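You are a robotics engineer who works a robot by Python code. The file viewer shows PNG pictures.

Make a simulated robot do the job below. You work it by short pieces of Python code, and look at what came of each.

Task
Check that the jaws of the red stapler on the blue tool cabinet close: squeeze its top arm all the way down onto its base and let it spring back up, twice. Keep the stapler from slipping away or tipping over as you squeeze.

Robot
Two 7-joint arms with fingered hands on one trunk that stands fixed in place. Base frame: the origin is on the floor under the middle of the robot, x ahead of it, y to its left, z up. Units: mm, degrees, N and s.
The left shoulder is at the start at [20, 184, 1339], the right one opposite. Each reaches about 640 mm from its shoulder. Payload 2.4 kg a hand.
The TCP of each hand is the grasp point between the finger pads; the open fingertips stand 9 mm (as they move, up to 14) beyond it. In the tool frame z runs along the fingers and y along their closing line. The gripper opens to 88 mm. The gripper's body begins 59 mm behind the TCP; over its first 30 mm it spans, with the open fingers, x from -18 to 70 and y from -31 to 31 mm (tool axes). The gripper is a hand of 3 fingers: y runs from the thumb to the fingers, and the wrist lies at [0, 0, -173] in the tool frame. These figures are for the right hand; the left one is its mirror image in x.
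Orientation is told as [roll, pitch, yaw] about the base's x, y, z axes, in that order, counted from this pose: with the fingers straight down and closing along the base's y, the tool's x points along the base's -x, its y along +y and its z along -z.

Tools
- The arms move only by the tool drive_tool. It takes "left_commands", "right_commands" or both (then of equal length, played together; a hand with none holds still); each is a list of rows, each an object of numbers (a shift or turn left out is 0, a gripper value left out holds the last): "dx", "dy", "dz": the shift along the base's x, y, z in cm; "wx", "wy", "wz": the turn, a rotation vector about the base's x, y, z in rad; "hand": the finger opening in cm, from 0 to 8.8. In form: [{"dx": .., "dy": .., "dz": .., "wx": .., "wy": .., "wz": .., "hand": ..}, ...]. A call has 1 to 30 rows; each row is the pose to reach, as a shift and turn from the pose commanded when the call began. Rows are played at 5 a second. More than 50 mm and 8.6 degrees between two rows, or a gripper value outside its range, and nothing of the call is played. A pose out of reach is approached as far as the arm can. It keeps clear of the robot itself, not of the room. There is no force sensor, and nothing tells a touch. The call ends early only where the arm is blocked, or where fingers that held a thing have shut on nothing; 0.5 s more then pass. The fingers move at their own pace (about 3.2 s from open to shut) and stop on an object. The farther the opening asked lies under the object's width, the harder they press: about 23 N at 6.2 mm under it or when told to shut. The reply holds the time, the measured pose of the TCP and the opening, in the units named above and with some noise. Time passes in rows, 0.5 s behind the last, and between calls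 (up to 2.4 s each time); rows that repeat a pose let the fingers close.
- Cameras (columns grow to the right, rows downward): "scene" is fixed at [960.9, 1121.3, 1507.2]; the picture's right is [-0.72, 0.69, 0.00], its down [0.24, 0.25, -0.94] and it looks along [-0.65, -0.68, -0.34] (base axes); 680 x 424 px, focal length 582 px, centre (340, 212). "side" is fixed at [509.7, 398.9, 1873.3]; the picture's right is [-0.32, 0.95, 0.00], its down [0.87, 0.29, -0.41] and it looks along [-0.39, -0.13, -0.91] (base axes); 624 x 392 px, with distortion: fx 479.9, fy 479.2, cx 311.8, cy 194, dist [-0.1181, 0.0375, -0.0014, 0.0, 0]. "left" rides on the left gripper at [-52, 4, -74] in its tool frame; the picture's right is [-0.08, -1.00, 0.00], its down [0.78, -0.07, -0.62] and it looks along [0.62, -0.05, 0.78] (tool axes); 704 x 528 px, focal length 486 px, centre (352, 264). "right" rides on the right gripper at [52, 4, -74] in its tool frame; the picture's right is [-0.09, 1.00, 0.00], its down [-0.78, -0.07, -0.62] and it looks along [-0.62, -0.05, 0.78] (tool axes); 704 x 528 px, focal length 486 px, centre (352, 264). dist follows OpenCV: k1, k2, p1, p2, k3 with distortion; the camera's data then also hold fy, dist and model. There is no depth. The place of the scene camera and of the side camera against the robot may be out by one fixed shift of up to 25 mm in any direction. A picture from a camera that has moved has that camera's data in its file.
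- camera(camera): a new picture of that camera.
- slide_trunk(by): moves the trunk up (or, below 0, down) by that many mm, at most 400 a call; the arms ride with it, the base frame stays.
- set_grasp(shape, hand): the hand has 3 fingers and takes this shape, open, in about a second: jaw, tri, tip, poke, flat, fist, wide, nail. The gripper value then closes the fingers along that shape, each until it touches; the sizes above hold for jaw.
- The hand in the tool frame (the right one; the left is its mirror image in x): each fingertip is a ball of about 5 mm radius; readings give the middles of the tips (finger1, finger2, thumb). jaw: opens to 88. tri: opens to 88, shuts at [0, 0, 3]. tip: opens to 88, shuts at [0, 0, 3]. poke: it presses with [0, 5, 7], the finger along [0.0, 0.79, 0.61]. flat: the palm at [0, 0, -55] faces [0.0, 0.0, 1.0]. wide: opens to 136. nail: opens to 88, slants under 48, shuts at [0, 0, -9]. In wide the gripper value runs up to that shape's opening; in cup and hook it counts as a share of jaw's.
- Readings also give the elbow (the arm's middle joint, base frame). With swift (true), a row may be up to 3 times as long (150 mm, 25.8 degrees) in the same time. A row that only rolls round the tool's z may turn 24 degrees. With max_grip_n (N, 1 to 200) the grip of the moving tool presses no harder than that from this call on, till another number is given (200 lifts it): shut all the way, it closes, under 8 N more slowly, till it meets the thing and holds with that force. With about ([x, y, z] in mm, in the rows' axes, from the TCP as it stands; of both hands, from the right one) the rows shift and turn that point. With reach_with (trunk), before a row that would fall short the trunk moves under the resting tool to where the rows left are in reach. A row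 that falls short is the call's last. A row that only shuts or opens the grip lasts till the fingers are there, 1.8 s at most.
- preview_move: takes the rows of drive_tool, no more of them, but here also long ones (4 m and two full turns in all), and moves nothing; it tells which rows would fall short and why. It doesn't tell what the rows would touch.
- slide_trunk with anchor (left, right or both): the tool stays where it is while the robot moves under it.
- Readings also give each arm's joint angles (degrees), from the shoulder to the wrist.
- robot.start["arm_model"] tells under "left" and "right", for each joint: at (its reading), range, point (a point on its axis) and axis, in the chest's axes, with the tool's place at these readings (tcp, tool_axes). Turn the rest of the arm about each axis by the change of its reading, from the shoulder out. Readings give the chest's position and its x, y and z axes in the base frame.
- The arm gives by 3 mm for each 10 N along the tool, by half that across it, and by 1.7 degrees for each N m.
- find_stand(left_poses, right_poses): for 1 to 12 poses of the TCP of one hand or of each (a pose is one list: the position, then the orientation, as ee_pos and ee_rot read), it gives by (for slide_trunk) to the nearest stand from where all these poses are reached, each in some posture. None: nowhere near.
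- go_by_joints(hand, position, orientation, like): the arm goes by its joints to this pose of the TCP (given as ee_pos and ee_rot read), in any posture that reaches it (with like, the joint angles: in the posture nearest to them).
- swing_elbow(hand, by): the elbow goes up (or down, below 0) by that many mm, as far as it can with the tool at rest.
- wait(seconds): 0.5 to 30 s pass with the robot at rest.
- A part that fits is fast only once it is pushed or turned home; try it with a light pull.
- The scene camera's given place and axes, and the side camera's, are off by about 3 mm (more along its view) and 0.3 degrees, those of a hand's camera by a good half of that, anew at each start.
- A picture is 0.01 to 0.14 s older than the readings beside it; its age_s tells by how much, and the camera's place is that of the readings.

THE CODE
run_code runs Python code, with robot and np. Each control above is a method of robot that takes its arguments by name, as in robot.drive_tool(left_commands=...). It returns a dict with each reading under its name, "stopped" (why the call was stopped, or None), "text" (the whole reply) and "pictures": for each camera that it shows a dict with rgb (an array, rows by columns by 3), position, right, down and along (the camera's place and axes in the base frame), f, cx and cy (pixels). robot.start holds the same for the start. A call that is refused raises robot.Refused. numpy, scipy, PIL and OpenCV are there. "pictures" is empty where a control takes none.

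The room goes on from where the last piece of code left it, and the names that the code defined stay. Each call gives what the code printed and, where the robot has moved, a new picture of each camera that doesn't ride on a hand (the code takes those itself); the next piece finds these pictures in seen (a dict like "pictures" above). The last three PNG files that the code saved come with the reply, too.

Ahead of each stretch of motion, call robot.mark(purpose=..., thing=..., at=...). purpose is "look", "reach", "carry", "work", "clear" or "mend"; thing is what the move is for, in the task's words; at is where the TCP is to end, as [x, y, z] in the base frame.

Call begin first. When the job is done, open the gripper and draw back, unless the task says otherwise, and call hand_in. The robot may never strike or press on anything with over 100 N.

Request:
begin()

```text
The code runs in /workdir/runs/start0.
clock: 0.0
left_ee_pos: [26.0, 465.3, 1294.8]
left_ee_rot: [0.0, 0.0, 0.0]
left_gripper_width: 87.6
left_shape: jaw
left_fingertips: [[-7.8, 48.8, 2.6], [8.7, 49.3, 3.1], [-0.2, -49.9, 2.9]]
left_joint angles: [141.9, 19.1, -108.0, 109.1, 44.3, -72.9, -39.1]
left_elbow: [145.9, 287.5, 1518.2]
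right_ee_pos: [274.0, 34.3, 1287.9]
right_ee_rot: [0.0, -0.2, 0.1]
right_gripper_width: 87.9
right_shape: jaw
right_fingertips: [[7.8, 50.0, 4.6], [-8.0, 49.1, 3.5], [-0.2, -50.0, 1.9]]
right_joint angles: [146.4, -3.7, 54.6, 92.7, -27.4, -66.1, -27.8]
right_elbow: [164.7, -147.5, 1530.5]
trunk travel left (down, up): [-553.0, 277.0]
chest position: [0.5, 0.8, 1339.3]
chest axes: [[1.0, 0.0002, -0.0002], [-0.0002, 1.0, -0.0002], [0.0002, 0.0002, 1.0]]
at 0 s; pictures: scene, side
```

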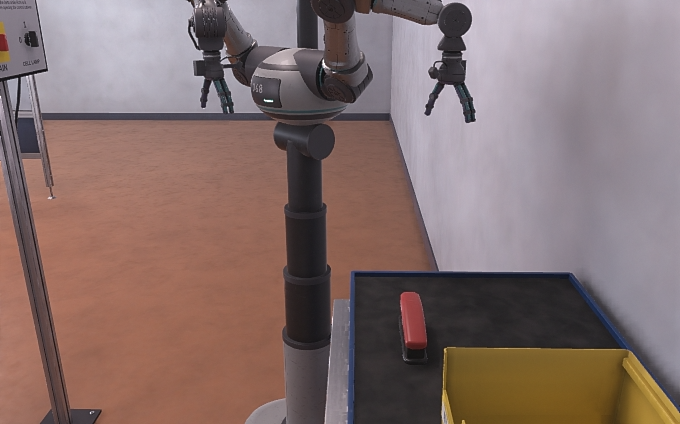

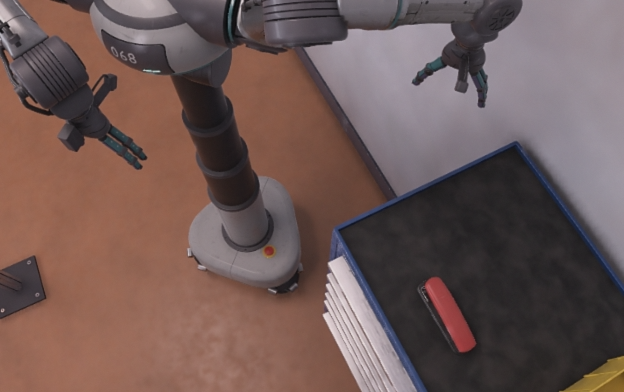

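```python
import cv2, numpy as np
from PIL import Image
print(robot.start.keys())
print(robot.start['arm_model'])
P={}
for c in ['scene','side','left','right']:
    r=robot.camera(camera=c)
    p=r['pictures'][c]; P[c]=p
    print(c,{k:v for k,v in p.items() if k!='rgb'})
def crop(p,box,s,name):
    im=Image.fromarray(p['rgb']).crop(box); im=im.resize((im.width*s,im.height*s),Image.BICUBIC); im.save(name)
crop(P['scene'],(380,280,450,375),10,'a.png')
crop(P['side'],(400,265,495,365),10,'b.png')
Image.fromarray(P['left']['rgb']).save('c.png')
```

```text
dict_keys(['stopped', 'text', 'clock', 'left_ee_pos', 'left_ee_rot', 'left_gripper_width', 'left_shape', 'left_fingertips', 'left_joint angles', 'left_elbow', 'right_ee_pos', 'right_ee_rot', 'right_gripper_width', 'right_shape', 'right_fingertips', 'right_joint angles', 'right_elbow', 'trunk travel left (down, up)', 'chest position', 'chest axes', 'pictures', 'arm_model'])
{'left': {'at': [141.88, 19.13, -107.99, 109.07, 44.26, -72.85, -39.06], 'range': [[-66.0, 170.0], [-23.0, 147.0], [-147.0, 147.0], [2.0, 144.0], [-164.0, 164.0], [-115.0, 115.0], [-172.0, 172.0]], 'point': [[19.8, 123.0, 0.3], [19.8, 184.1, 0.3], [61.6, 207.6, 53.6], [147.8, 286.0, 176.7], [116.0, 354.3, 173.8], [25.6, 465.7, 129.6], [25.6, 465.7, 74.6]], 'axis': [[0.0, -1.0, -0.0002], [-0.7869, -0.0001, 0.6171], [-0.583, -0.3276, -0.7435], [-0.686, -0.2919, 0.6665], [0.6019, -0.7423, 0.2945], [0.7766, 0.63, 0.0006], [-0.0002, -0.0007, 1.0]], 'slides': [False, False, False, False, False, False, False], 'tcp': [25.7, 465.8, -43.5], 'tool_axes': [[-1.0, 0.0002, -0.0002], [0.0002, 1.0, 0.0007], [0.0002, 0.0007, -1.0]]}, 'right': {'at': [146.38, -3.72, 54.62, 92.72, -27.43, -66.12, -27.78], 'range': [[-66.0, 170.0], [-23.0, 147.0], [-147.0, 147.0], [2.0,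 144.0], [-164.0, 164.0], [-115.0, 115.0], [-172.0, 172.0]], 'point': [[19.8, -123.4, 0.2], [19.8, -184.5, 0.2], [59.4, -179.9, 59.8], [163.8, -147.7, 189.4], [208.9, -87.8, 182.2], [272.9, 33.8, 121.6], [273.0, 33.8, 66.6]], 'axis': [[0.0, -1.0, -0.0002], [0.8328, 0.0001, -0.5536], [0.5524, 0.0648, 0.8311], [-0.6998, 0.5778, 0.4201], [0.4262, 0.8096, -0.4035], [0.8852, -0.4652, 0.0016], [0.0021, 0.0005, -1.0]], 'slides': [False, False, False, False, False, False, False], 'tcp': [273.3, 33.9, -51.4], 'tool_axes': [[-1.0, -0.0009, -0.0021], [-0.0009, 1.0, 0.0005], [0.0021, 0.0005, -1.0]]}}
scene {'position': array([ 960.9, 1121.3, 1507.2]), 'right': array([-0.7241,  0.6897,  0.    ]), 'down': array([ 0.2359,  0.2477, -0.9397]), 'along': array([-0.6481, -0.6804, -0.342 ]), 'f': 582.5, 'cx': 340.0, 'cy': 212.0, 'age_s': 0.108}
side {'position': array([ 509.7,  398.9, 1873.3]), 'right': array([-0.3152,  0.949 ,  0.    ]), 'down': array([ 0.8652,  0.2873, -0.4109]), 'along': array([-0.39  , -0.1295, -0.9117]), 'f': 479.9, 'cx': 311.8, 'cy': 194.0, 'fy': 479.2, 'dist': array([-0.1181,  0.0375, -0.0014,  0.    ,  0.    ]), 'model': 'radial', 'age_s': 0.096}
left {'position': array([  77.9,  471. , 1370. ]), 'right': array([ 8.500e-02, -9.964e-01, -2.000e-04]), 'down': array([-0.7812, -0.0668,  0.6208]), 'along': array([-0.6185, -0.0526, -0.784 ]), 'f': 486.4, 'cx': 352.0, 'cy': 264.0, 'age_s': 0.095}
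right {'position': array([ 221.6,   39.5, 1361.8]), 'right': array([ 8.310e-02,  9.965e-01, -6.000e-04]), 'down': array([ 0.7803, -0.0647,  0.6221]), 'along': array([ 0.62  , -0.0522, -0.7829]), 'f': 486.4, 'cx': 352.0, 'cy': 264.0, 'age_s': 0.086}
at 0 s; pictures: a.png, b.png, c.png
```

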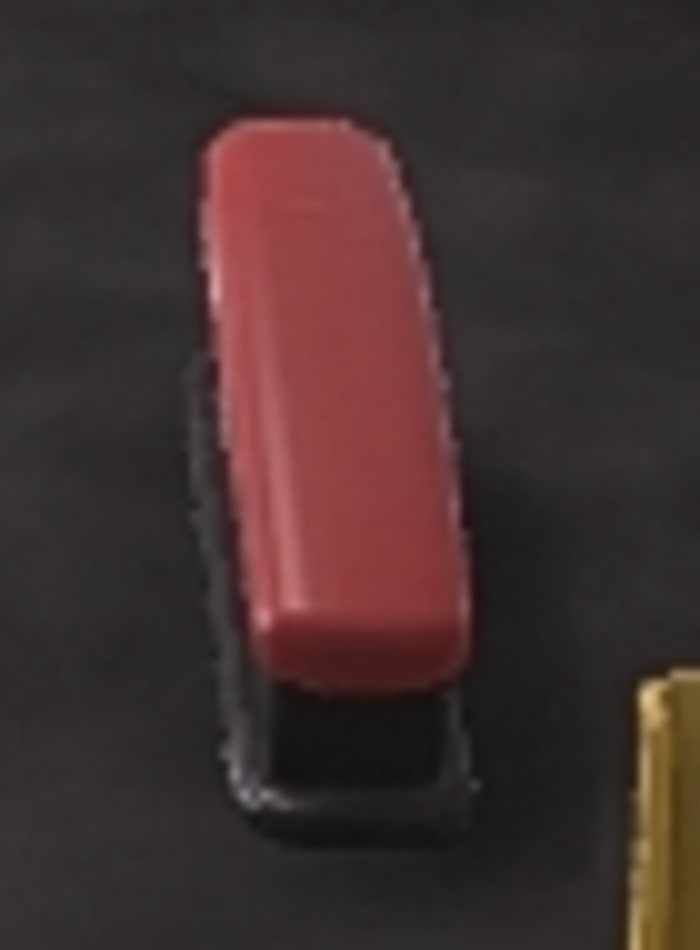

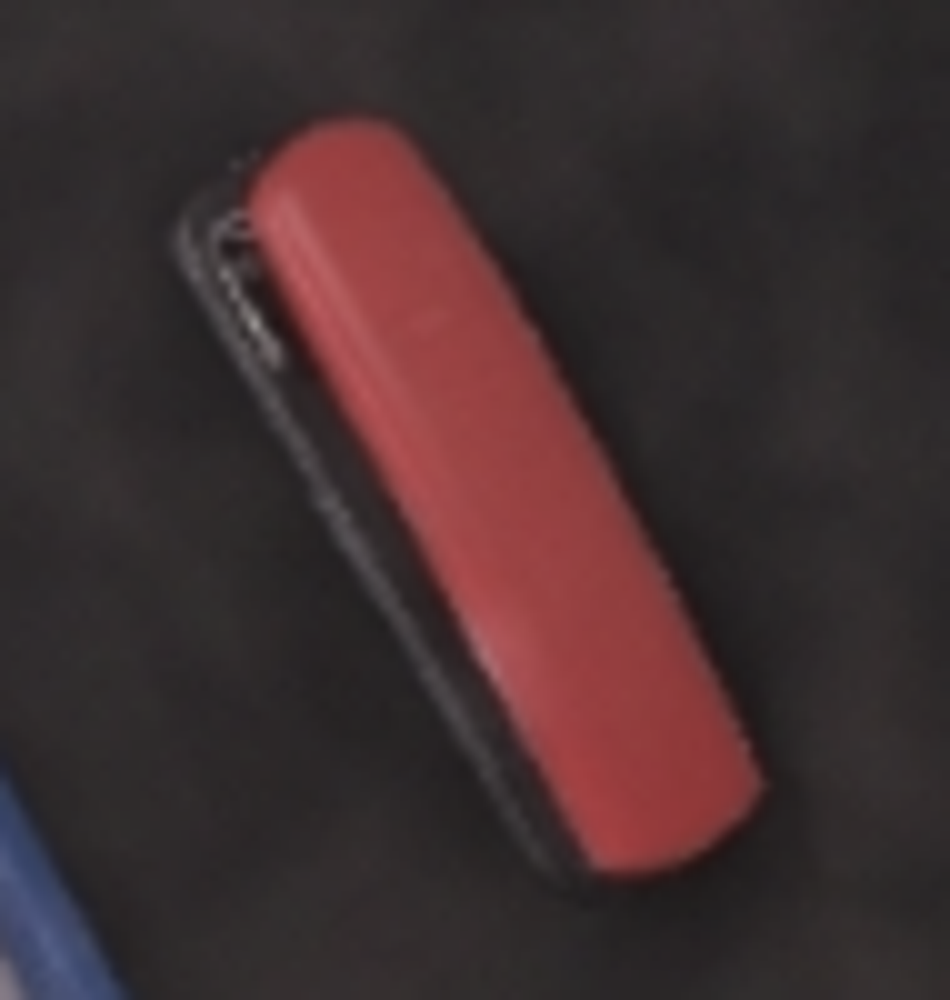

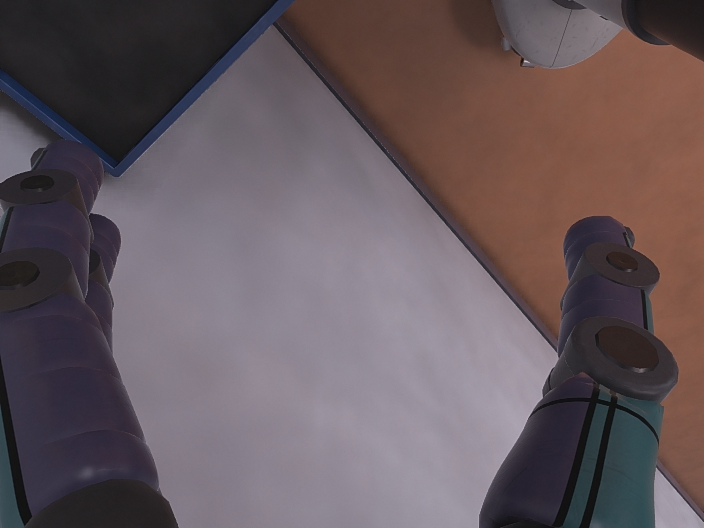

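```python
def ray(p,uv):
    if 'dist' in p:
        K=np.array([[p['f'],0,p['cx']],[0,p['fy'],p['cy']],[0,0,1]])
        x,y=cv2.undistortPoints(np.array([[uv]],float),K,np.array(p['dist'],float))[0,0]
    else:
        x=(uv[0]-p['cx'])/p['f'];y=(uv[1]-p['cy'])/p['f']
    d=p['right']*x+p['down']*y+p['along']
    return np.array(p['position'],float),d/np.linalg.norm(d)
def proj(p,X):
    X=np.atleast_2d(X).astype(float)-p['position']
    c=np.stack([X@p['right'],X@p['down'],X@p['along']],1)
    K=np.array([[p['f'],0,p['cx']],[0,p.get('fy',p['f']),p['cy']],[0,0,1]])
    return cv2.projectPoints(c,np.zeros(3),np.zeros(3),K,np.array(p.get('dist',np.zeros(5)),float))[0][:,0]
def tri(*obs):
    A=np.zeros((3,3));b=np.zeros(3);R=[]
    for p,uv in obs:
        o,d=ray(p,uv);M=np.eye(3)-np.outer(d,d);A+=M;b+=M@o;R.append((o,M))
    X=np.linalg.solve(A,b)
    return X.round(1),[round(np.linalg.norm(M@(X-o)),1) for o,M in R]
def onz(p,uv,z):
    o,d=ray(p,uv);return (o+d*(z-o[2])/d[2]).round(1)
S,D=P['scene'],P['side']
print('corner near',tri((S,(351.5,271.5)),(D,(335,227))))
print('corner wall',tri((S,(572,273)),(D,(517,143))), tri((S,(572,273)),(P['left'],(117,176))),tri((D,(517,143)),(P['left'],(117,176))))
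print('nose top',tri((S,(416.5,342)),(D,(468.5,349))))
print('rear top',tri((S,(409.3,292.5)),(D,(432,280))))
for h in ['left','right']:
    T=np.array(robot.start[h+'_ee_pos']);f=np.array(robot.start[h+'_fingertips'])*[-1,1,-1]+T
    print(h,proj(S,f),proj(D,f))
crop(S,(320,240,680,424),4,'a.png')
crop(D,(312,130,624,392),4,'b.png')
Image.fromarray(P['right']['rgb']).save('c.png')
```

```text
corner near (array([179.1, 337.1, 971.6]), [np.float64(1.1), np.float64(1.1)])
corner wall (array([-135.1,  663.3,  976.4]), [np.float64(1.8), np.float64(1.8)]) (array([-147.6,  662.4,  974.7]), [np.float64(3.4), np.float64(3.4)]) (array([-159.8,  673.9,  948.5]), [np.float64(5.9), np.float64(5.9)])
nose top (array([ 335.9,  635.2, 1006.1]), [np.float64(2.0), np.float64(2.0)])
rear top (array([ 239.1,  540.3, 1021.3]), [np.float64(0.6), np.float64(0.6)])
left [[475.25894835 122.51332886]
 [480.48354807 121.62113957]
 [435.41208973 115.04454192]] [[486.06380649 100.02322561]
 [487.96644375  91.77873557]
 [422.97432071  78.53234167]]
right [[239.70760325 112.57769225]
 [233.13915674 112.9413544 ]
 [210.85988938 105.89482251]] [[155.82627545 152.75358755]
 [150.13473591 161.53166971]
 [ 92.51606183 137.9076318 ]]
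at 0 s; pictures: a.png, b.png, c.png
```

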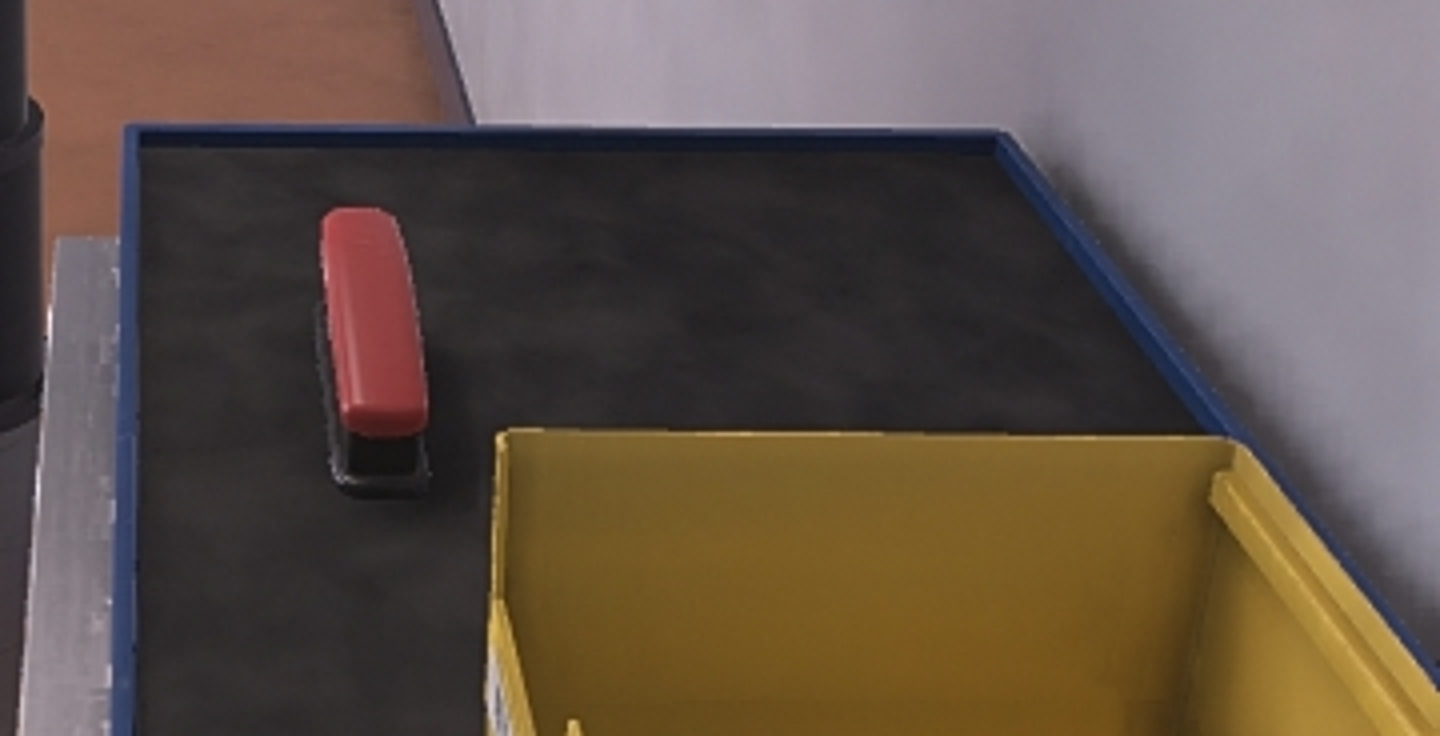

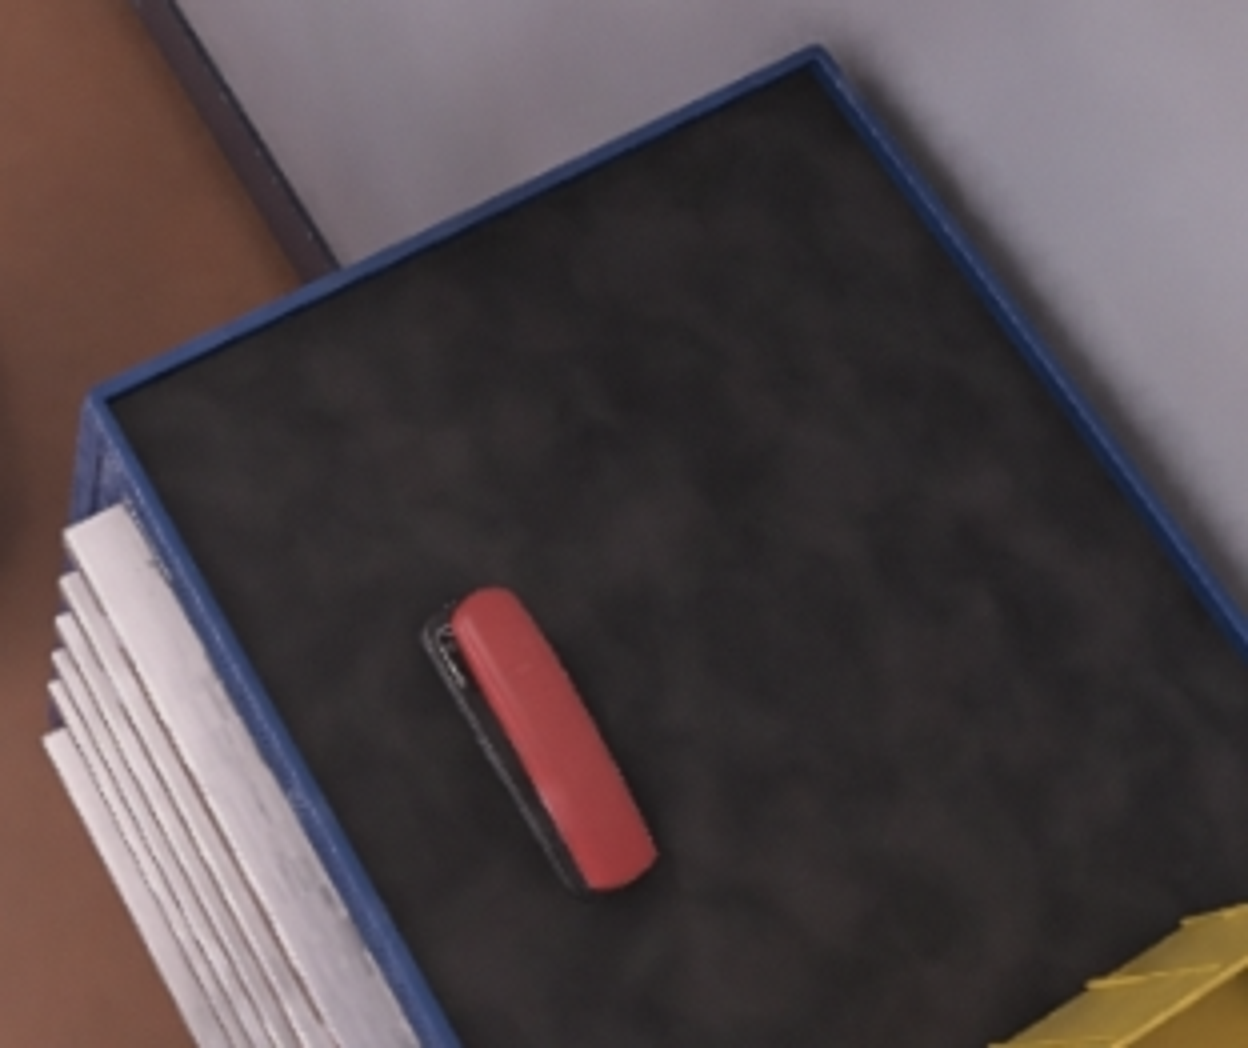

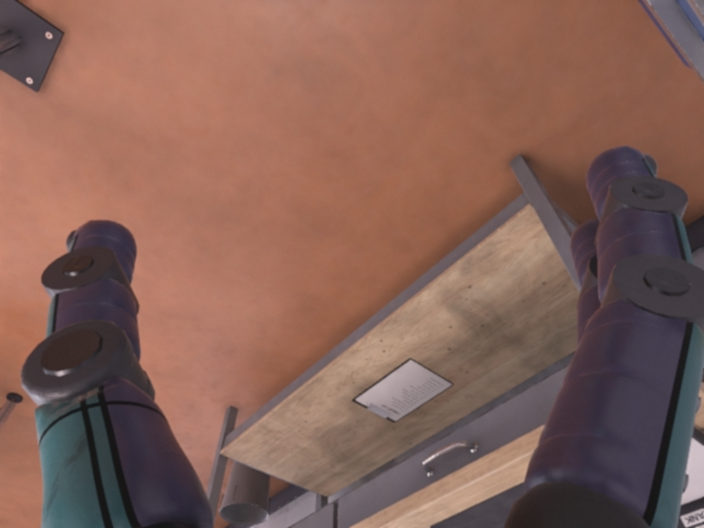

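```python
def avg(c,n=8):
    ps=[robot.camera(camera=c)['pictures'][c] for i in range(n)]
    p=dict(ps[0]);p['rgb']=np.mean([q['rgb'] for q in ps],0).round().astype(np.uint8)
    for k in ['position','right','down','along']: p[k]=np.mean([q[k] for q in ps],0)
    return p
S=avg('scene');D=avg('side')
def tile(p,box,s,g=1.0):
    a=(255*(p['rgb']/255.)**g).astype(np.uint8)
    im=Image.fromarray(a).crop(box); return np.array(im.resize((im.width*s,im.height*s),Image.BICUBIC))
Image.fromarray(np.vstack([np.hstack([tile(S,(415,85,495,135),8),tile(S,(180,75,260,125),8)]),np.hstack([tile(D,(410,62,490,112),8),tile(D,(75,125,155,175),8)])])).save('a.png')
Image.fromarray(np.hstack([tile(S,(380,280,450,380),8,.55),tile(D,(400,265,495,365),8,.55)])).save('b.png')
print(robot.camera(camera='side')['text'])
```

```text
taken
at 0 s; pictures: a.png, b.png
```

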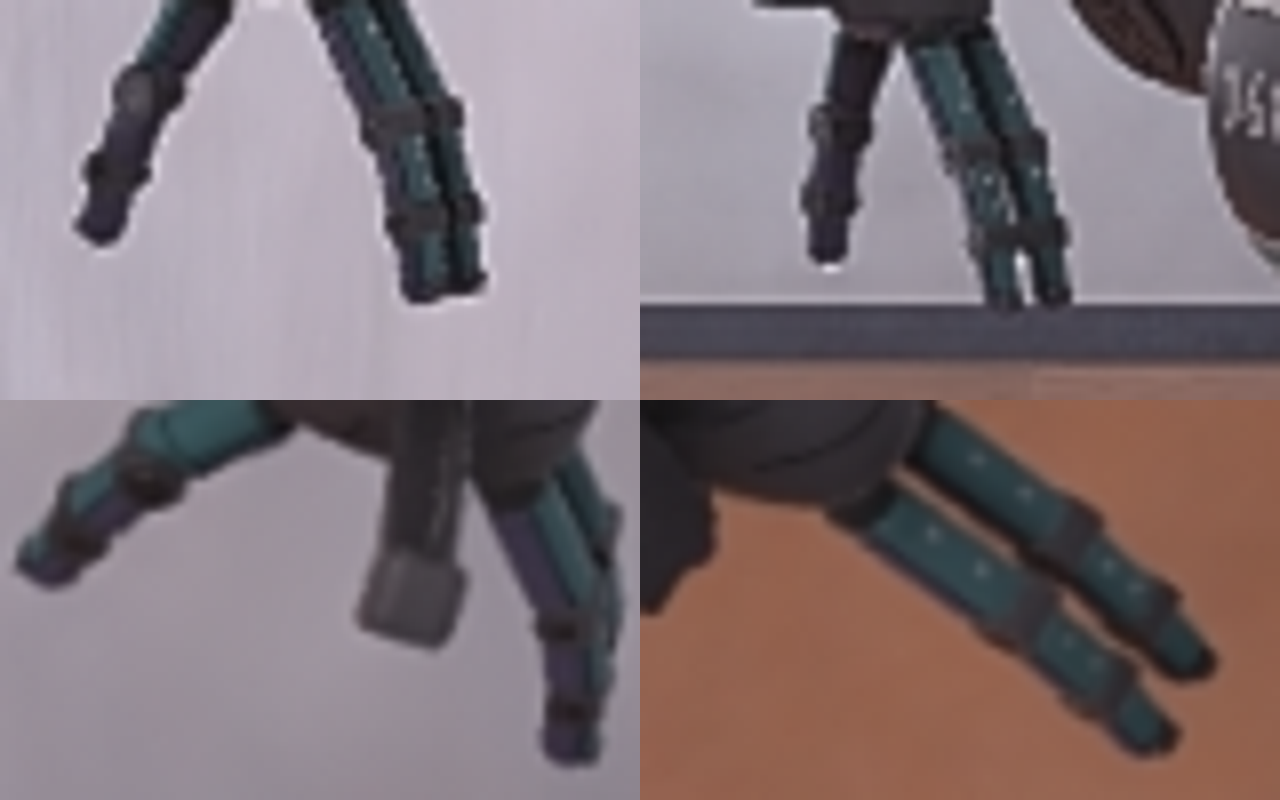

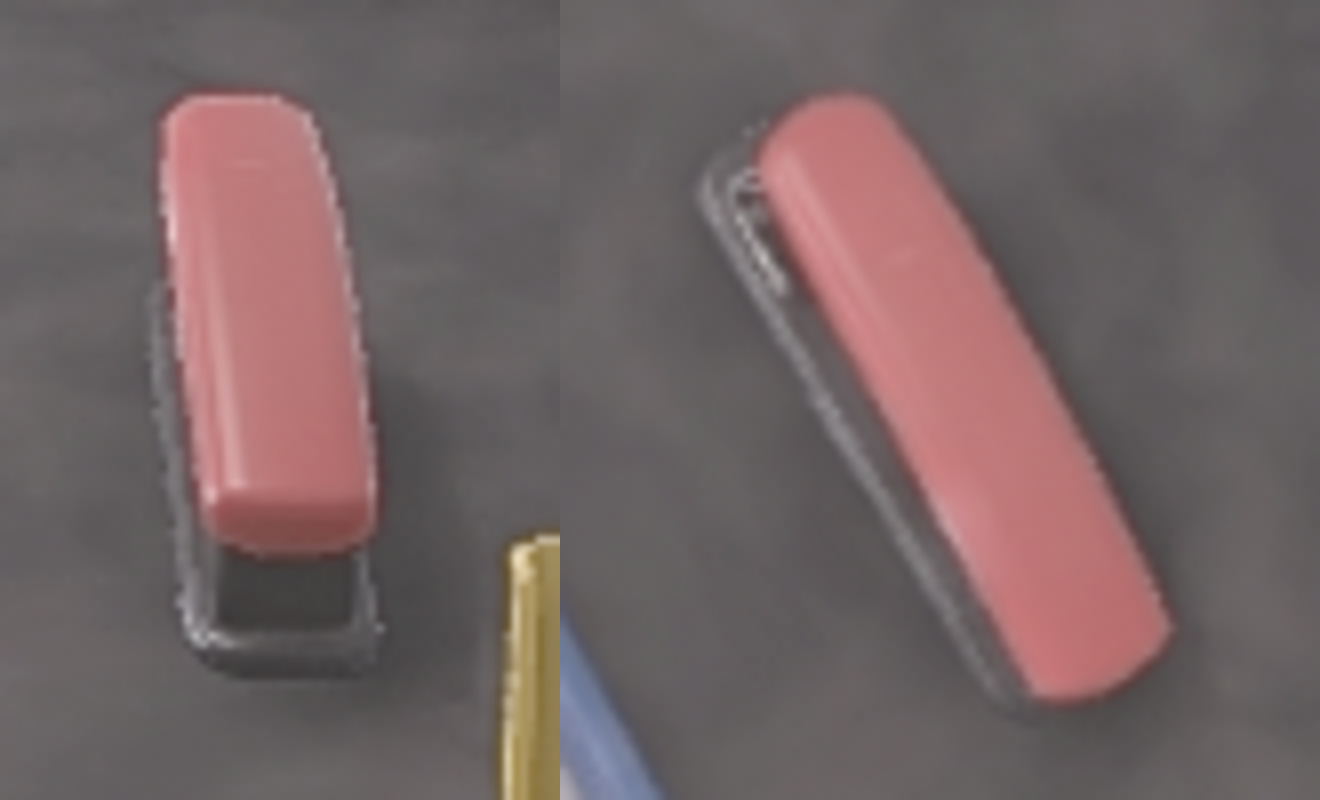

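```python
from scipy.optimize import least_squares
from scipy.spatial.transform import Rotation as Rot
FL=np.array([[-8,49,3],[8,49,3],[0,-50,3]])*[-1,1,-1]+np.array(robot.start['left_ee_pos'])+[0,.5,.5]
FR=np.array([[8,49,3],[-8,49,3],[0,-50,3]])*[-1,1,-1]+np.array(robot.start['right_ee_pos'])
def px(x0,y0,x,y,s=8): return (x0+x/s-.5,y0+y/s-.5)
oS=[(FL[0],px(415,85,423,280)),(FL[1],px(415,85,464,273)),(FL[2],px(415,85,100,223)),(FR[0],px(180,75,1053-640,290)),(FR[1],px(180,75,1003-640,293)),(FR[2],px(180,75,827-640,245))]
oD=[(FL[0],px(410,62,571,342)),(FL[2],px(410,62,47,161)),(FR[0],px(75,125,1190-640,256)),(FR[1],px(75,125,1150-640,331))]
def sh(p,s):
    q=dict(p);q['position']=p['position']+s;return q
def res(s,o,p): return np.concatenate([proj(sh(p,s),X)[0]-uv for X,uv in o])
for o,p in [(oS,S),(oD,D)]:
    r=least_squares(res,np.zeros(3),args=(o,p));print(r.x,r.fun.round(1))
r=least_squares(lambda s:np.r_[res(s,oS,S),res(s,oD,D)],np.zeros(3));print(r.x,r.fun.round(1));SH=r.x
S2,D2=sh(S,SH),sh(D,SH)
print('corner near',tri((S2,(351.5,271.5)),(D2,(335,227))))
print('corner wall',tri((S2,(572,273)),(D2,(517,143))), tri((S2,(572,273)),(P['left'],(117,176))),tri((D2,(517,143)),(P['left'],(117,176))))
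print('hinge top',tri((S2,(416.5,342)),(D2,(468.5,349))))
print('nose top',tri((S2,(409.3,292.5)),(D2,(432,280))))
print('mark',tri((S2,px(380,280,250,164)),(D2,px(400,265,900-560,259))))
print('base rear corner',tri((S2,px(380,280,200,638)),(D2,px(400,265,1000-560,695))))
for yaw in [-135,-45,0,45,135]:
    print(yaw,'L',robot.find_stand(left_poses=[[260,550,1010,0,0,yaw]])['text'])
for pose in [[330,610,990,0,0,45],[330,610,990,0,-50,45],[260,550,1010,0,0,45],[260,550,1010,0,-45,60]]:
    print(pose,'R',robot.find_stand(right_poses=[pose])['text'])
```

```text
[-14.44102512   8.98513161  -4.79209584] [-0.2  0.8 -0.4  0.6  0.6  0.4  0.  -1.  -0.2 -0.4  0.1 -0.6]
[-14.58630922   9.21353215  -6.15668525] [-0.7 -0.5  0.7 -0.1  0.   0.1 -0.1  0.4]
[-14.0183669    9.43827465  -4.94494541] [-0.3  0.7 -0.4  0.4  0.6  0.3  0.1 -1.1 -0.1 -0.5  0.1 -0.8 -1.  -0.3
  0.5  0.1  0.4  0.2  0.2  0.4]
corner near (array([165.1, 346.5, 966.6]), [np.float64(1.1), np.float64(1.1)])
corner wall (array([-149.1,  672.8,  971.4]), [np.float64(1.8), np.float64(1.8)]) (array([-155.9,  670.1,  968.2]), [np.float64(1.6), np.float64(1.6)]) (array([-167.2,  679.6,  945. ]), [np.float64(0.7), np.float64(0.7)])
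hinge top (array([ 321.9,  644.6, 1001.1]), [np.float64(2.0), np.float64(2.0)])
nose top (array([ 225.1,  549.7, 1016.4]), [np.float64(0.6), np.float64(0.6)])
mark (array([ 250.8,  573.7, 1020.4]), [np.float64(1.1), np.float64(1.1)])
base rear corner (array([327.9, 629. , 965.3]), [np.float64(0.4), np.float64(0.4)])
-135 L by: -200.0
-45 L by: -200.0
0 L by: -200.0
45 L by: -200.0
135 L by: -200.0
[330, 610, 990, 0, 0, 45] R by: None
[330, 610, 990, 0, -50, 45] R by: None
[260, 550, 1010, 0, 0, 45] R by: None
[260, 550, 1010, 0, -45, 60] R by: None
at 0 s; pictures: scene, side
```

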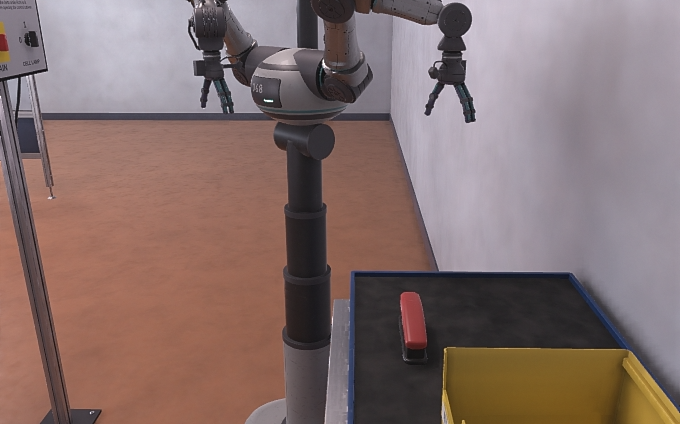

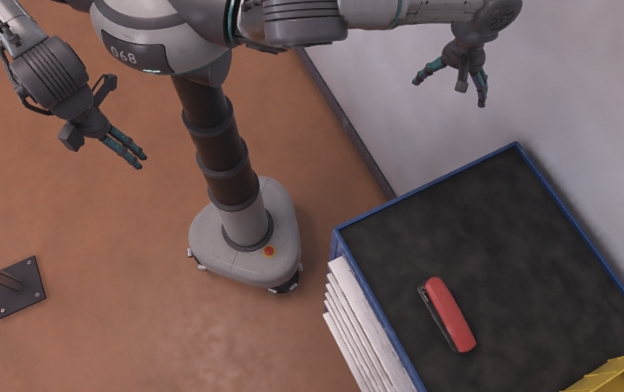

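```python
for poses in [[[243,567,1095,0,0,-45.6],[243,567,1030,0,0,-45.6],[240,564,990,0,0,-45.6]],[[255,578,1095,0,0,-45.6],[255,578,990,0,0,-45.6]]]:
    print(robot.find_stand(left_poses=poses)['text'])
r=robot.preview_move(left_commands=[dict(dx=21.7,dy=10.2,dz=-20,wz=-.796,hand=0),dict(dx=21.7,dy=10.2,dz=-30,wz=-.796,hand=0)]);print(r['text'])
for z in [1015,1020]:
    print([onz(D2,px(400,265,x-560,y),z) for x,y in [(765,160),(885,105),(820,95),(900,259)]])
print([onz(D2,px(400,265,x-560,y),966) for x,y in [(703,190),(1000,695),(755,125)]])
print('mat',onz(S2,px(380,280,280,678),956),onz(S2,px(380,280,280,640),966))
```

```text
by: None
by: None
left hand would fall short: row 2 (row 2: the arm is stretched; short by 31.0 mm and 0.0 degrees; the last pose is in reach with the trunk moved by -50.0 mm; with reach_with the robot looks for a place from which the rows are in reach)
left fingertips at the last pose, as now bent (base frame): [[284.0, 597.0, 993.0], [272.0, 608.0, 993.0], [207.0, 533.0, 993.0]]
[array([ 237.2,  539.4, 1015. ]), array([ 216.3,  562.9, 1015. ]), array([ 218.5,  548. , 1015. ]), array([ 250.1,  574. , 1015. ])]
[array([ 238.7,  538.6, 1020. ]), array([ 217.9,  562. , 1020. ]), array([ 220.2,  547.2, 1020. ]), array([ 251.6,  573.1, 1020. ])]
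[array([234.1, 534.3, 966. ]), array([328.4, 628.6, 966. ]), array([214.7, 542.6, 966. ])]
mat [315.6 640.4 956. ] [317.2 641.2 966. ]
at 0 s; pictures: scene, side
```

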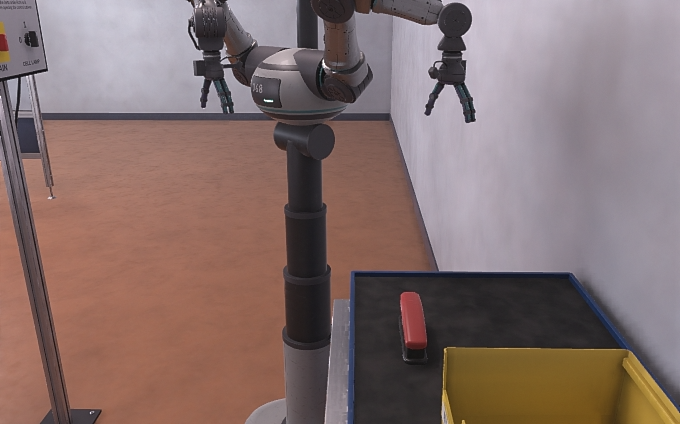

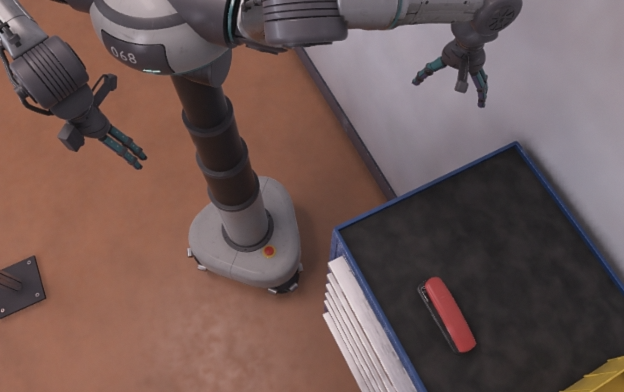

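```python
am=robot.start['arm_model']['left']
pts=np.array(am['point']);axs=np.array(am['axis']);q0=np.array(am['at'])
def fk(q):
    R=np.eye(3);t=np.zeros(3)
    for p,a,d in zip(pts,axs,np.radians(np.array(q)-q0)):
        Ri=Rot.from_rotvec(a/np.linalg.norm(a)*d).as_matrix()
        t=t+R@(p-Ri@p);R=R@Ri
    return R@np.array(am['tcp'])+t,R,R@pts[5]+t
for e in [2,10,20,30,40,50,60]:
    q=q0.copy();q[3]=e;print(e,np.linalg.norm(fk(q)[2]-pts[1]))
u=np.array([np.cos(np.radians(44.8)),np.sin(np.radians(44.8)),0]);v=np.array([-u[1],u[0],0])
for lean in [0,4,7,10]:
    R=Rot.from_rotvec(-v*np.radians(lean))*Rot.from_euler('z',-45.2,degrees=True)
    e=R.as_euler('xyz',degrees=True).round(1).tolist()
    w=np.array([243,567,1000])+R.apply([0,0,173])
    print(lean,e,w.round(),np.linalg.norm(w[:2]-[20,184]).round(),[robot.find_stand(left_poses=[[243,567,z]+e])['text'] for z in [1095,1060,1030,990]],robot.find_stand(left_poses=[[243,567,z]+e for z in [1095,1030,990]])['text'])
```

```text
2 460.8150093170674
10 462.79020912353195
20 462.09343010256777
30 457.88534762555855
40 450.19814176195405
50 439.0906133374414
60 424.64776362765247
0 [0.0, 0.0, -45.2] [ 243.  567. 1173.] 443.0 ['by: None', 'by: None', 'by: None', 'by: None'] by: None
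4 [4.0, 0.0, -45.2] [ 234.  558. 1173.] 432.0 ['by: -100.0', 'by: -100.0', 'by: -100.0', 'by: -200.0'] by: -100.0
7 [7.0, 0.0, -45.2] [ 228.  552. 1172.] 423.0 ['by: -100.0', 'by: -100.0', 'by: -100.0', 'by: -200.0'] by: -100.0
10 [10.0, 0.0, -45.2] [ 222.  546. 1170.] 414.0 ['by: -100.0', 'by: -100.0', 'by: -100.0', 'by: -200.0'] by: -100.0
at 0 s; pictures: scene, side
```

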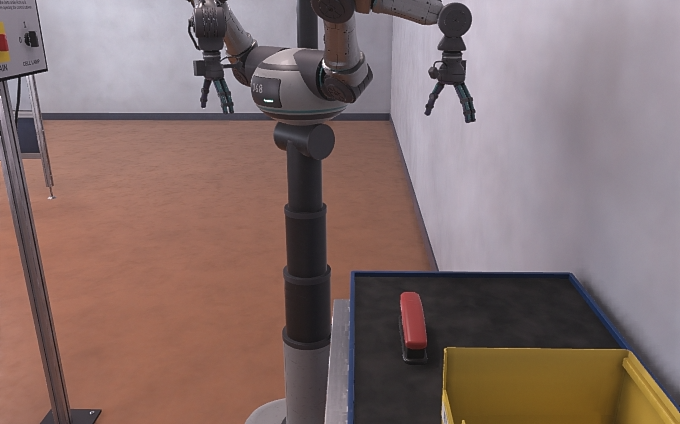

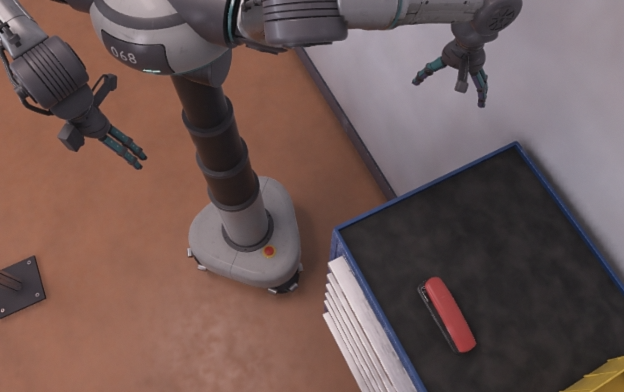

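```python
RT=Rot.from_euler('xyz',[6,0,-45.2],degrees=True)
HOV=np.array([243,567,1080.])
robot.mark(purpose='reach',thing='top arm of the red stapler',at=[243,567,1030])
r=robot.slide_trunk(by=-150);print(r['text'])
def rows(dp,w,n,hand=None,ease=True):
    out=[]
    for i in range(1,n+1):
        s=i/n
        if ease: s=s*s*(3-2*s)
        d=dict(dx=dp[0]*s/10,dy=dp[1]*s/10,dz=dp[2]*s/10,wx=w[0]*s,wy=w[1]*s,wz=w[2]*s)
        d={k:float(x) for k,x in d.items()}
        if hand is not None:d['hand']=hand
        out.append(d)
    return out
p0=np.array(r['left_ee_pos']);R0=Rot.from_euler('xyz',r['left_ee_rot'],degrees=True)
rw=rows(HOV-p0,(RT*R0.inv()).as_rotvec(),14,hand=0)
pv=robot.preview_move(left_commands=rw);print(pv['text'])
if 'would fall short' not in pv['text'] and r['stopped'] is None:
    r=robot.drive_tool(left_commands=rw);print(r['text'])
    L1=avg('left',4);Image.fromarray(tile(L1,(0,0,704,528),2,.7)).save('a.png')
```

```text
clock: 2.4
left_ee_pos: [25.7, 466.0, 1145.6]
left_ee_rot: [0.0, 0.0, 0.0]
left_gripper_width: 87.6
left_shape: jaw
left_fingertips: [[-7.8, 48.8, 2.6], [8.7, 49.3, 3.1], [-0.2, -49.9, 2.9]]
left_joint angles: [141.8, 19.1, -108.1, 109.2, 44.4, -72.9, -39.2]
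left_elbow: [146.6, 284.3, 1365.5]
right_ee_pos: [272.7, 33.9, 1138.1]
right_ee_rot: [0.0, -0.2, 0.1]
right_gripper_width: 87.9
right_shape: jaw
right_fingertips: [[7.8, 50.0, 4.6], [-8.0, 49.1, 3.5], [-0.2, -50.0, 1.9]]
right_joint angles: [146.3, -3.6, 54.6, 92.8, -27.5, -66.1, -27.8]
right_elbow: [162.2, -147.6, 1379.5]
trunk travel left (down, up): [-403.0, 427.0]
chest position: [1.4, -0.7, 1189.9]
chest axes: [[1.0, 0.0, -0.0001], [0.0, 1.0, -0.0002], [0.0001, 0.0002, 1.0]]
every row is in reach
left fingertips at the last pose, as now bent (base frame): [[284.0, 596.0, 1082.0], [272.0, 607.0, 1082.0], [208.0, 532.0, 1072.0]]
clock: 5.7
left_ee_pos: [243.5, 565.3, 1081.2]
left_ee_rot: [6.0, -0.1, -45.2]
left_gripper_width: 6.4
left_shape: jaw
left_fingertips: [[-7.6, 6.9, 4.2], [7.4, 7.6, 3.9], [-0.3, -12.7, 2.3]]
left_joint angles: [123.2, 34.5, -71.5, 56.3, 49.2, -72.8, -37.2]
left_elbow: [175.1, 338.7, 1278.6]
right_ee_pos: [273.0, 34.0, 1136.6]
right_ee_rot: [0.0, -0.2, 0.1]
right_gripper_width: 87.9
right_shape: jaw
right_fingertips: [[7.8, 50.0, 4.6], [-8.0, 49.1, 3.5], [-0.2, -50.0, 1.9]]
right_joint angles: [146.4, -3.6, 54.7, 92.6, -27.4, -66.3, -27.8]
right_elbow: [164.7, -146.6, 1377.5]
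left joints allow a turn about the tool's z of: [170.0, -210.0]
trunk travel left (down, up): [-403.0, 427.0]
chest position: [1.0, 0.9, 1188.5]
chest axes: [[1.0, 0.0, -0.0002], [0.0, 1.0, -0.0002], [0.0002, 0.0002, 1.0]]
at 6 s; pictures: scene, side, a.png
```

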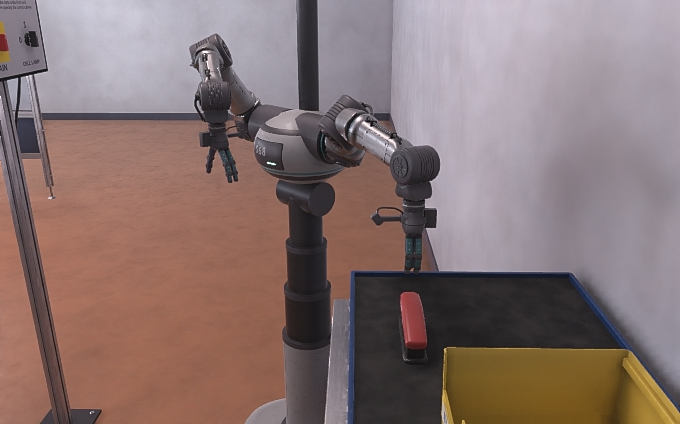

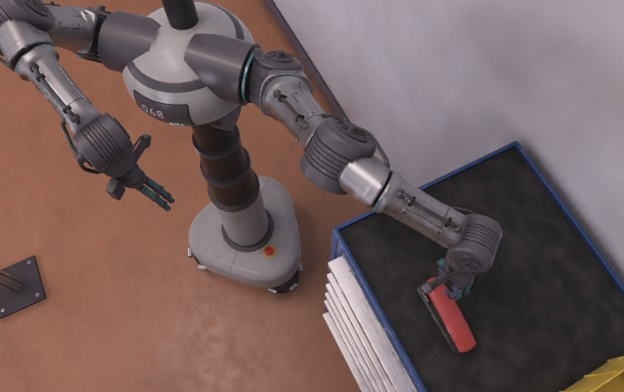

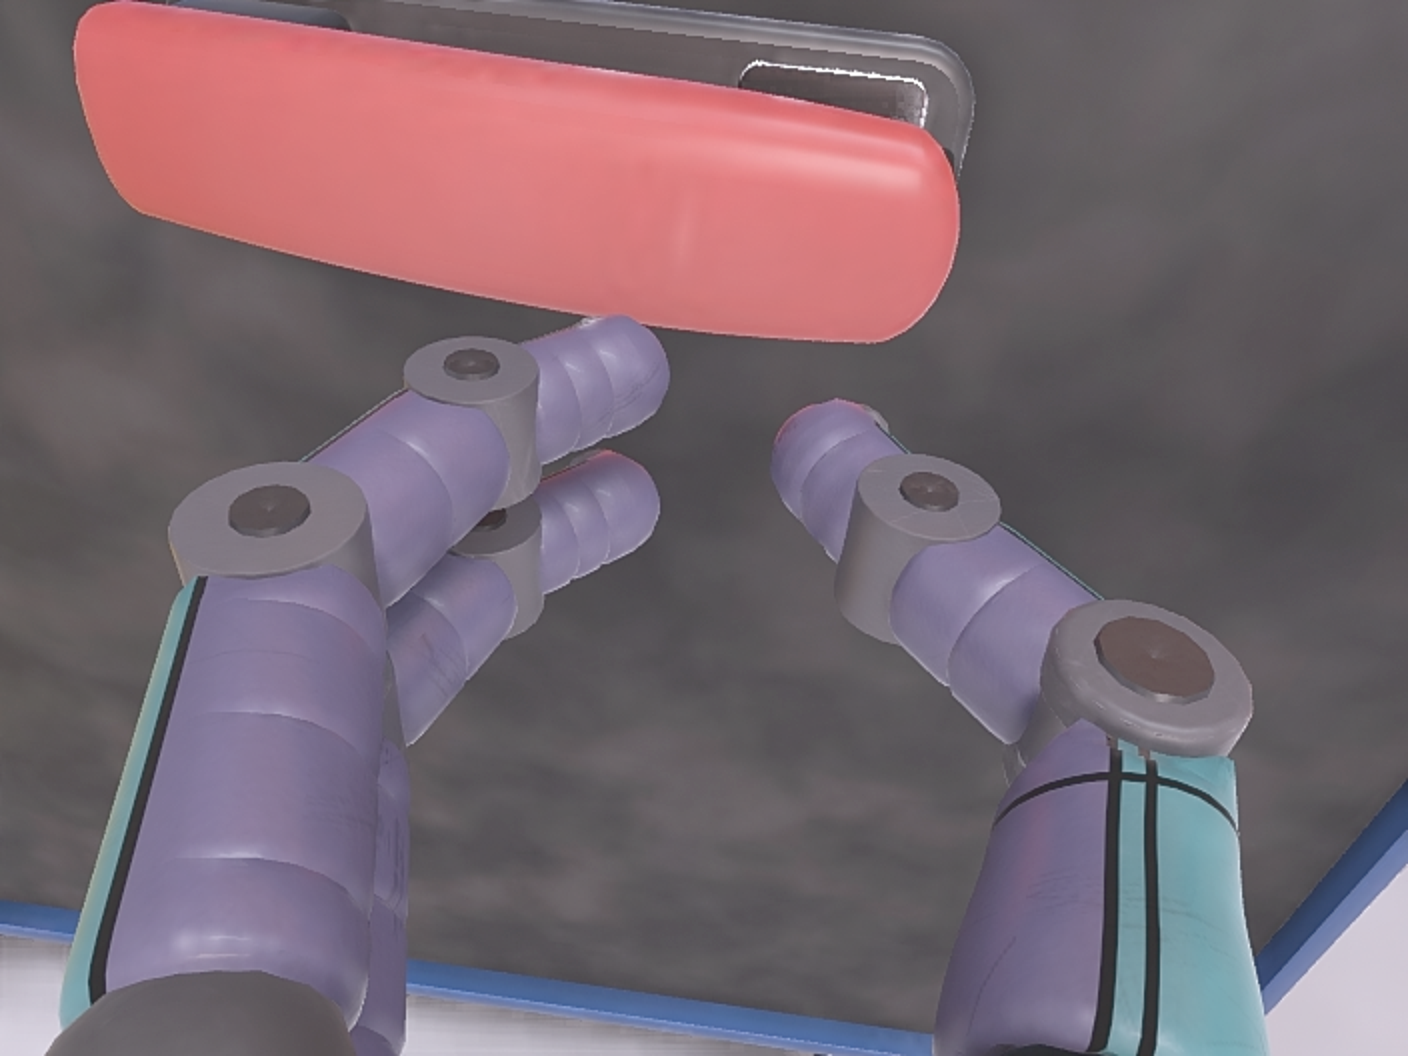

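```python
L1=avg('left',6)
print({k:x for k,x in L1.items() if k!='rgb'})
O=np.array([243,567,0.])
def loc(X): X=np.array(X)-O; return np.array([X@u,X@v,X[...,2]]).T.round(1)
l=lambda x,y:px(0,0,x,y,2)
m=tri((S2,px(380,280,250,164)),(D2,px(400,265,900-560,259)),(L1,l(685,232)));print('mark',m,loc(m[0]))
for z in [964,967,970]:
    print('base',z,[loc(onz(L1,l(*p),z)) for p in [(750,62),(925,85),(972,110),(930,40),(500,0)]])
    print('  side',[loc(onz(D2,px(400,265,x-560,y),z)) for x,y in [(782,293),(728,190),(703,190)]])
def redmask(p,box):
    a=p['rgb'].astype(float);m=((a[...,0]-a[...,1])>35)&(a[...,0]>1.45*a[...,1])&(a[...,0]>1.3*a[...,2])
    k=np.zeros_like(m);k[box[1]:box[3],box[0]:box[2]]=1;m=(m&k).astype(np.uint8)
    n,lab,st,_=cv2.connectedComponentsWithStats(m);i=1+np.argmax(st[1:,4]);return (lab==i).astype(np.uint8)
views=[(S2,(390,285,435,360)),(D2,(410,270,485,360)),(L1,(0,0,520,200))]
ang=np.linspace(0,2*np.pi,72,endpoint=False);dirs=np.stack([np.cos(ang),np.sin(ang)],1)
sup=[]
for p,b in views:
    yy,xx=np.nonzero(redmask(p,b));sup.append((np.c_[xx,yy]@dirs.T).max(0)+.3)
# visual hull cross sections
masks=[]
for p,b in views:
    m=redmask(p,b);yy,xx=np.nonzero(m);h=cv2.convexHull(np.c_[xx,yy].astype(np.float32));masks.append(h)
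import matplotlib;matplotlib.use('Agg');import matplotlib.pyplot as plt
fig,ax=plt.subplots(2,4,figsize=(16,9))
for a,s in zip(ax.ravel(),[-22,-15,-5,5,15,40,70,100]):
    V,Z=np.meshgrid(np.arange(-30,30,.5),np.arange(975,1045,.5))
    X=O+s*u+V.reshape(-1,1)*v+Z.reshape(-1,1)*[0,0,1]
    for (p,b),h,c in zip(views,masks,'rgb'):
        uv=proj(p,X);d=np.array([cv2.pointPolygonTest(h,(float(x),float(y)),True) for x,y in uv]).reshape(V.shape)
        a.contour(V,Z,d,[-.2],colors=c)
    a.set_title(str(s));a.set_aspect('equal');a.grid()
plt.tight_layout();plt.savefig('a.png',dpi=80)
```

```text
{'position': array([ 277.3,  528. , 1154.2]), 'right': array([-0.6449, -0.7573, -0.1028]), 'down': array([-0.6422,  0.464 ,  0.6101]), 'along': array([-0.4143,  0.4594, -0.7857]), 'f': 486.4, 'cx': 352.0, 'cy': 264.0, 'age_s': 0.088}
mark (array([ 250. ,  573.7, 1020.2]), [np.float64(0.6), np.float64(1.6), np.float64(1.1)]) [ 9.7000e+00 -2.0000e-01  1.0202e+03]
base 964 [array([  4.9, -10. , 964. ]), array([-26.8,  -9.4, 964. ]), array([-36.2,  -6.2, 964. ]), array([-26.1, -16.8, 964. ]), array([ 50.4, -15.4, 964. ])]
  side [array([ 5.00e-01, -1.24e+01,  9.64e+02]), array([-26.8, -10.9, 964. ]), array([-29.6, -16.3, 964. ])]
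base 967 [array([  4.7, -10.6, 967. ]), array([-26.6, -10.1, 967. ]), array([-35.6,  -6.9, 967. ]), array([-25.7, -17.3, 967. ]), array([ 49.6, -15.9, 967. ])]
  side [array([ 8.00e-01, -1.33e+01,  9.67e+02]), array([-26.5, -11.9, 967. ]), array([-29.2, -17.2, 967. ])]
base 970 [array([  4.6, -11.2, 970. ]), array([-26.1, -10.8, 970. ]), array([-35.1,  -7.7, 970. ]), array([-25.4, -17.9, 970. ]), array([ 48.7, -16.5, 970. ])]
  side [array([  1. , -14.2, 970. ]), array([-26.2, -12.7, 970. ]), array([-28.9, -18.1, 970. ])]
Traceback (most recent call last):
  File "code8", line 24, in <module>
    import matplotlib;matplotlib.use('Agg');import matplotlib.pyplot as plt
    ^^^^^^^^^^^^^^^^^
ModuleNotFoundError: No module named 'matplotlib'
at 6 s; pictures: none, as the robot has not moved
```

```python
np.set_printoptions(suppress=True)
tiles=[]
for s in [-22,-15,-5,5,15,40,70,100]:
    V,Z=np.meshgrid(np.arange(-30,30,.2),np.arange(1045,975,-.2))
    X=O+s*u+V.reshape(-1,1)*v+Z.reshape(-1,1)*[0,0,1]
    im=np.zeros(V.shape+(3,),np.uint8)
    for i,((p,b),h) in enumerate(zip(views,sup)):
        uv=proj(p,X)
        from scipy.spatial import ConvexHull
        eq=ConvexHull(masks[i][:,0]).equations
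        im[...,i]=((uv@eq[:,:2].T+eq[:,2]).max(1)<.1).reshape(V.shape)*200+40
    ins=(im>100).all(2)
    print(s,V[ins].min().round(1),V[ins].max().round(1),Z[ins].min().round(1),Z[ins].max().round(1))
    im[25::50]=0;im[:,::50]=0
    cv2.putText(im,str(s),(5,20),0,.7,(255,255,255),2);tiles.append(im)
Image.fromarray(np.vstack([np.hstack(tiles[:4]),np.hstack(tiles[4:])])).save('a.png')
S3=sh(avg('scene',4),SH)
t=tile(S3,(385,235,445,370),8,.7)
for X in [O+[0,0,1020],O+[0,0,1020]+100*u-[0,0,14]]+[np.array(r['left_ee_pos'])+RT.apply(np.array(f)*[-1,1,-1]) for f in r['left_fingertips']]:
    q=(proj(S3,X)[0]+.5-[385,235])*8;cv2.circle(t,tuple(int(x) for x in q),4,(0,255,0),-1)
Image.fromarray(t).save('b.png')
```

```text
-22 -15.0 26.2 975.2 1021.2
-15 -16.2 26.0 975.2 1024.8
-5 -17.2 25.8 975.2 1030.0
5 -18.0 25.6 975.2 1035.2
15 -18.8 25.2 975.2 1040.4
40 -21.0 24.4 975.2 1045.0
70 -23.0 22.0 975.2 1045.0
100 -16.2 17.8 985.6 1013.4
at 6 s; pictures: a.png, b.png
```

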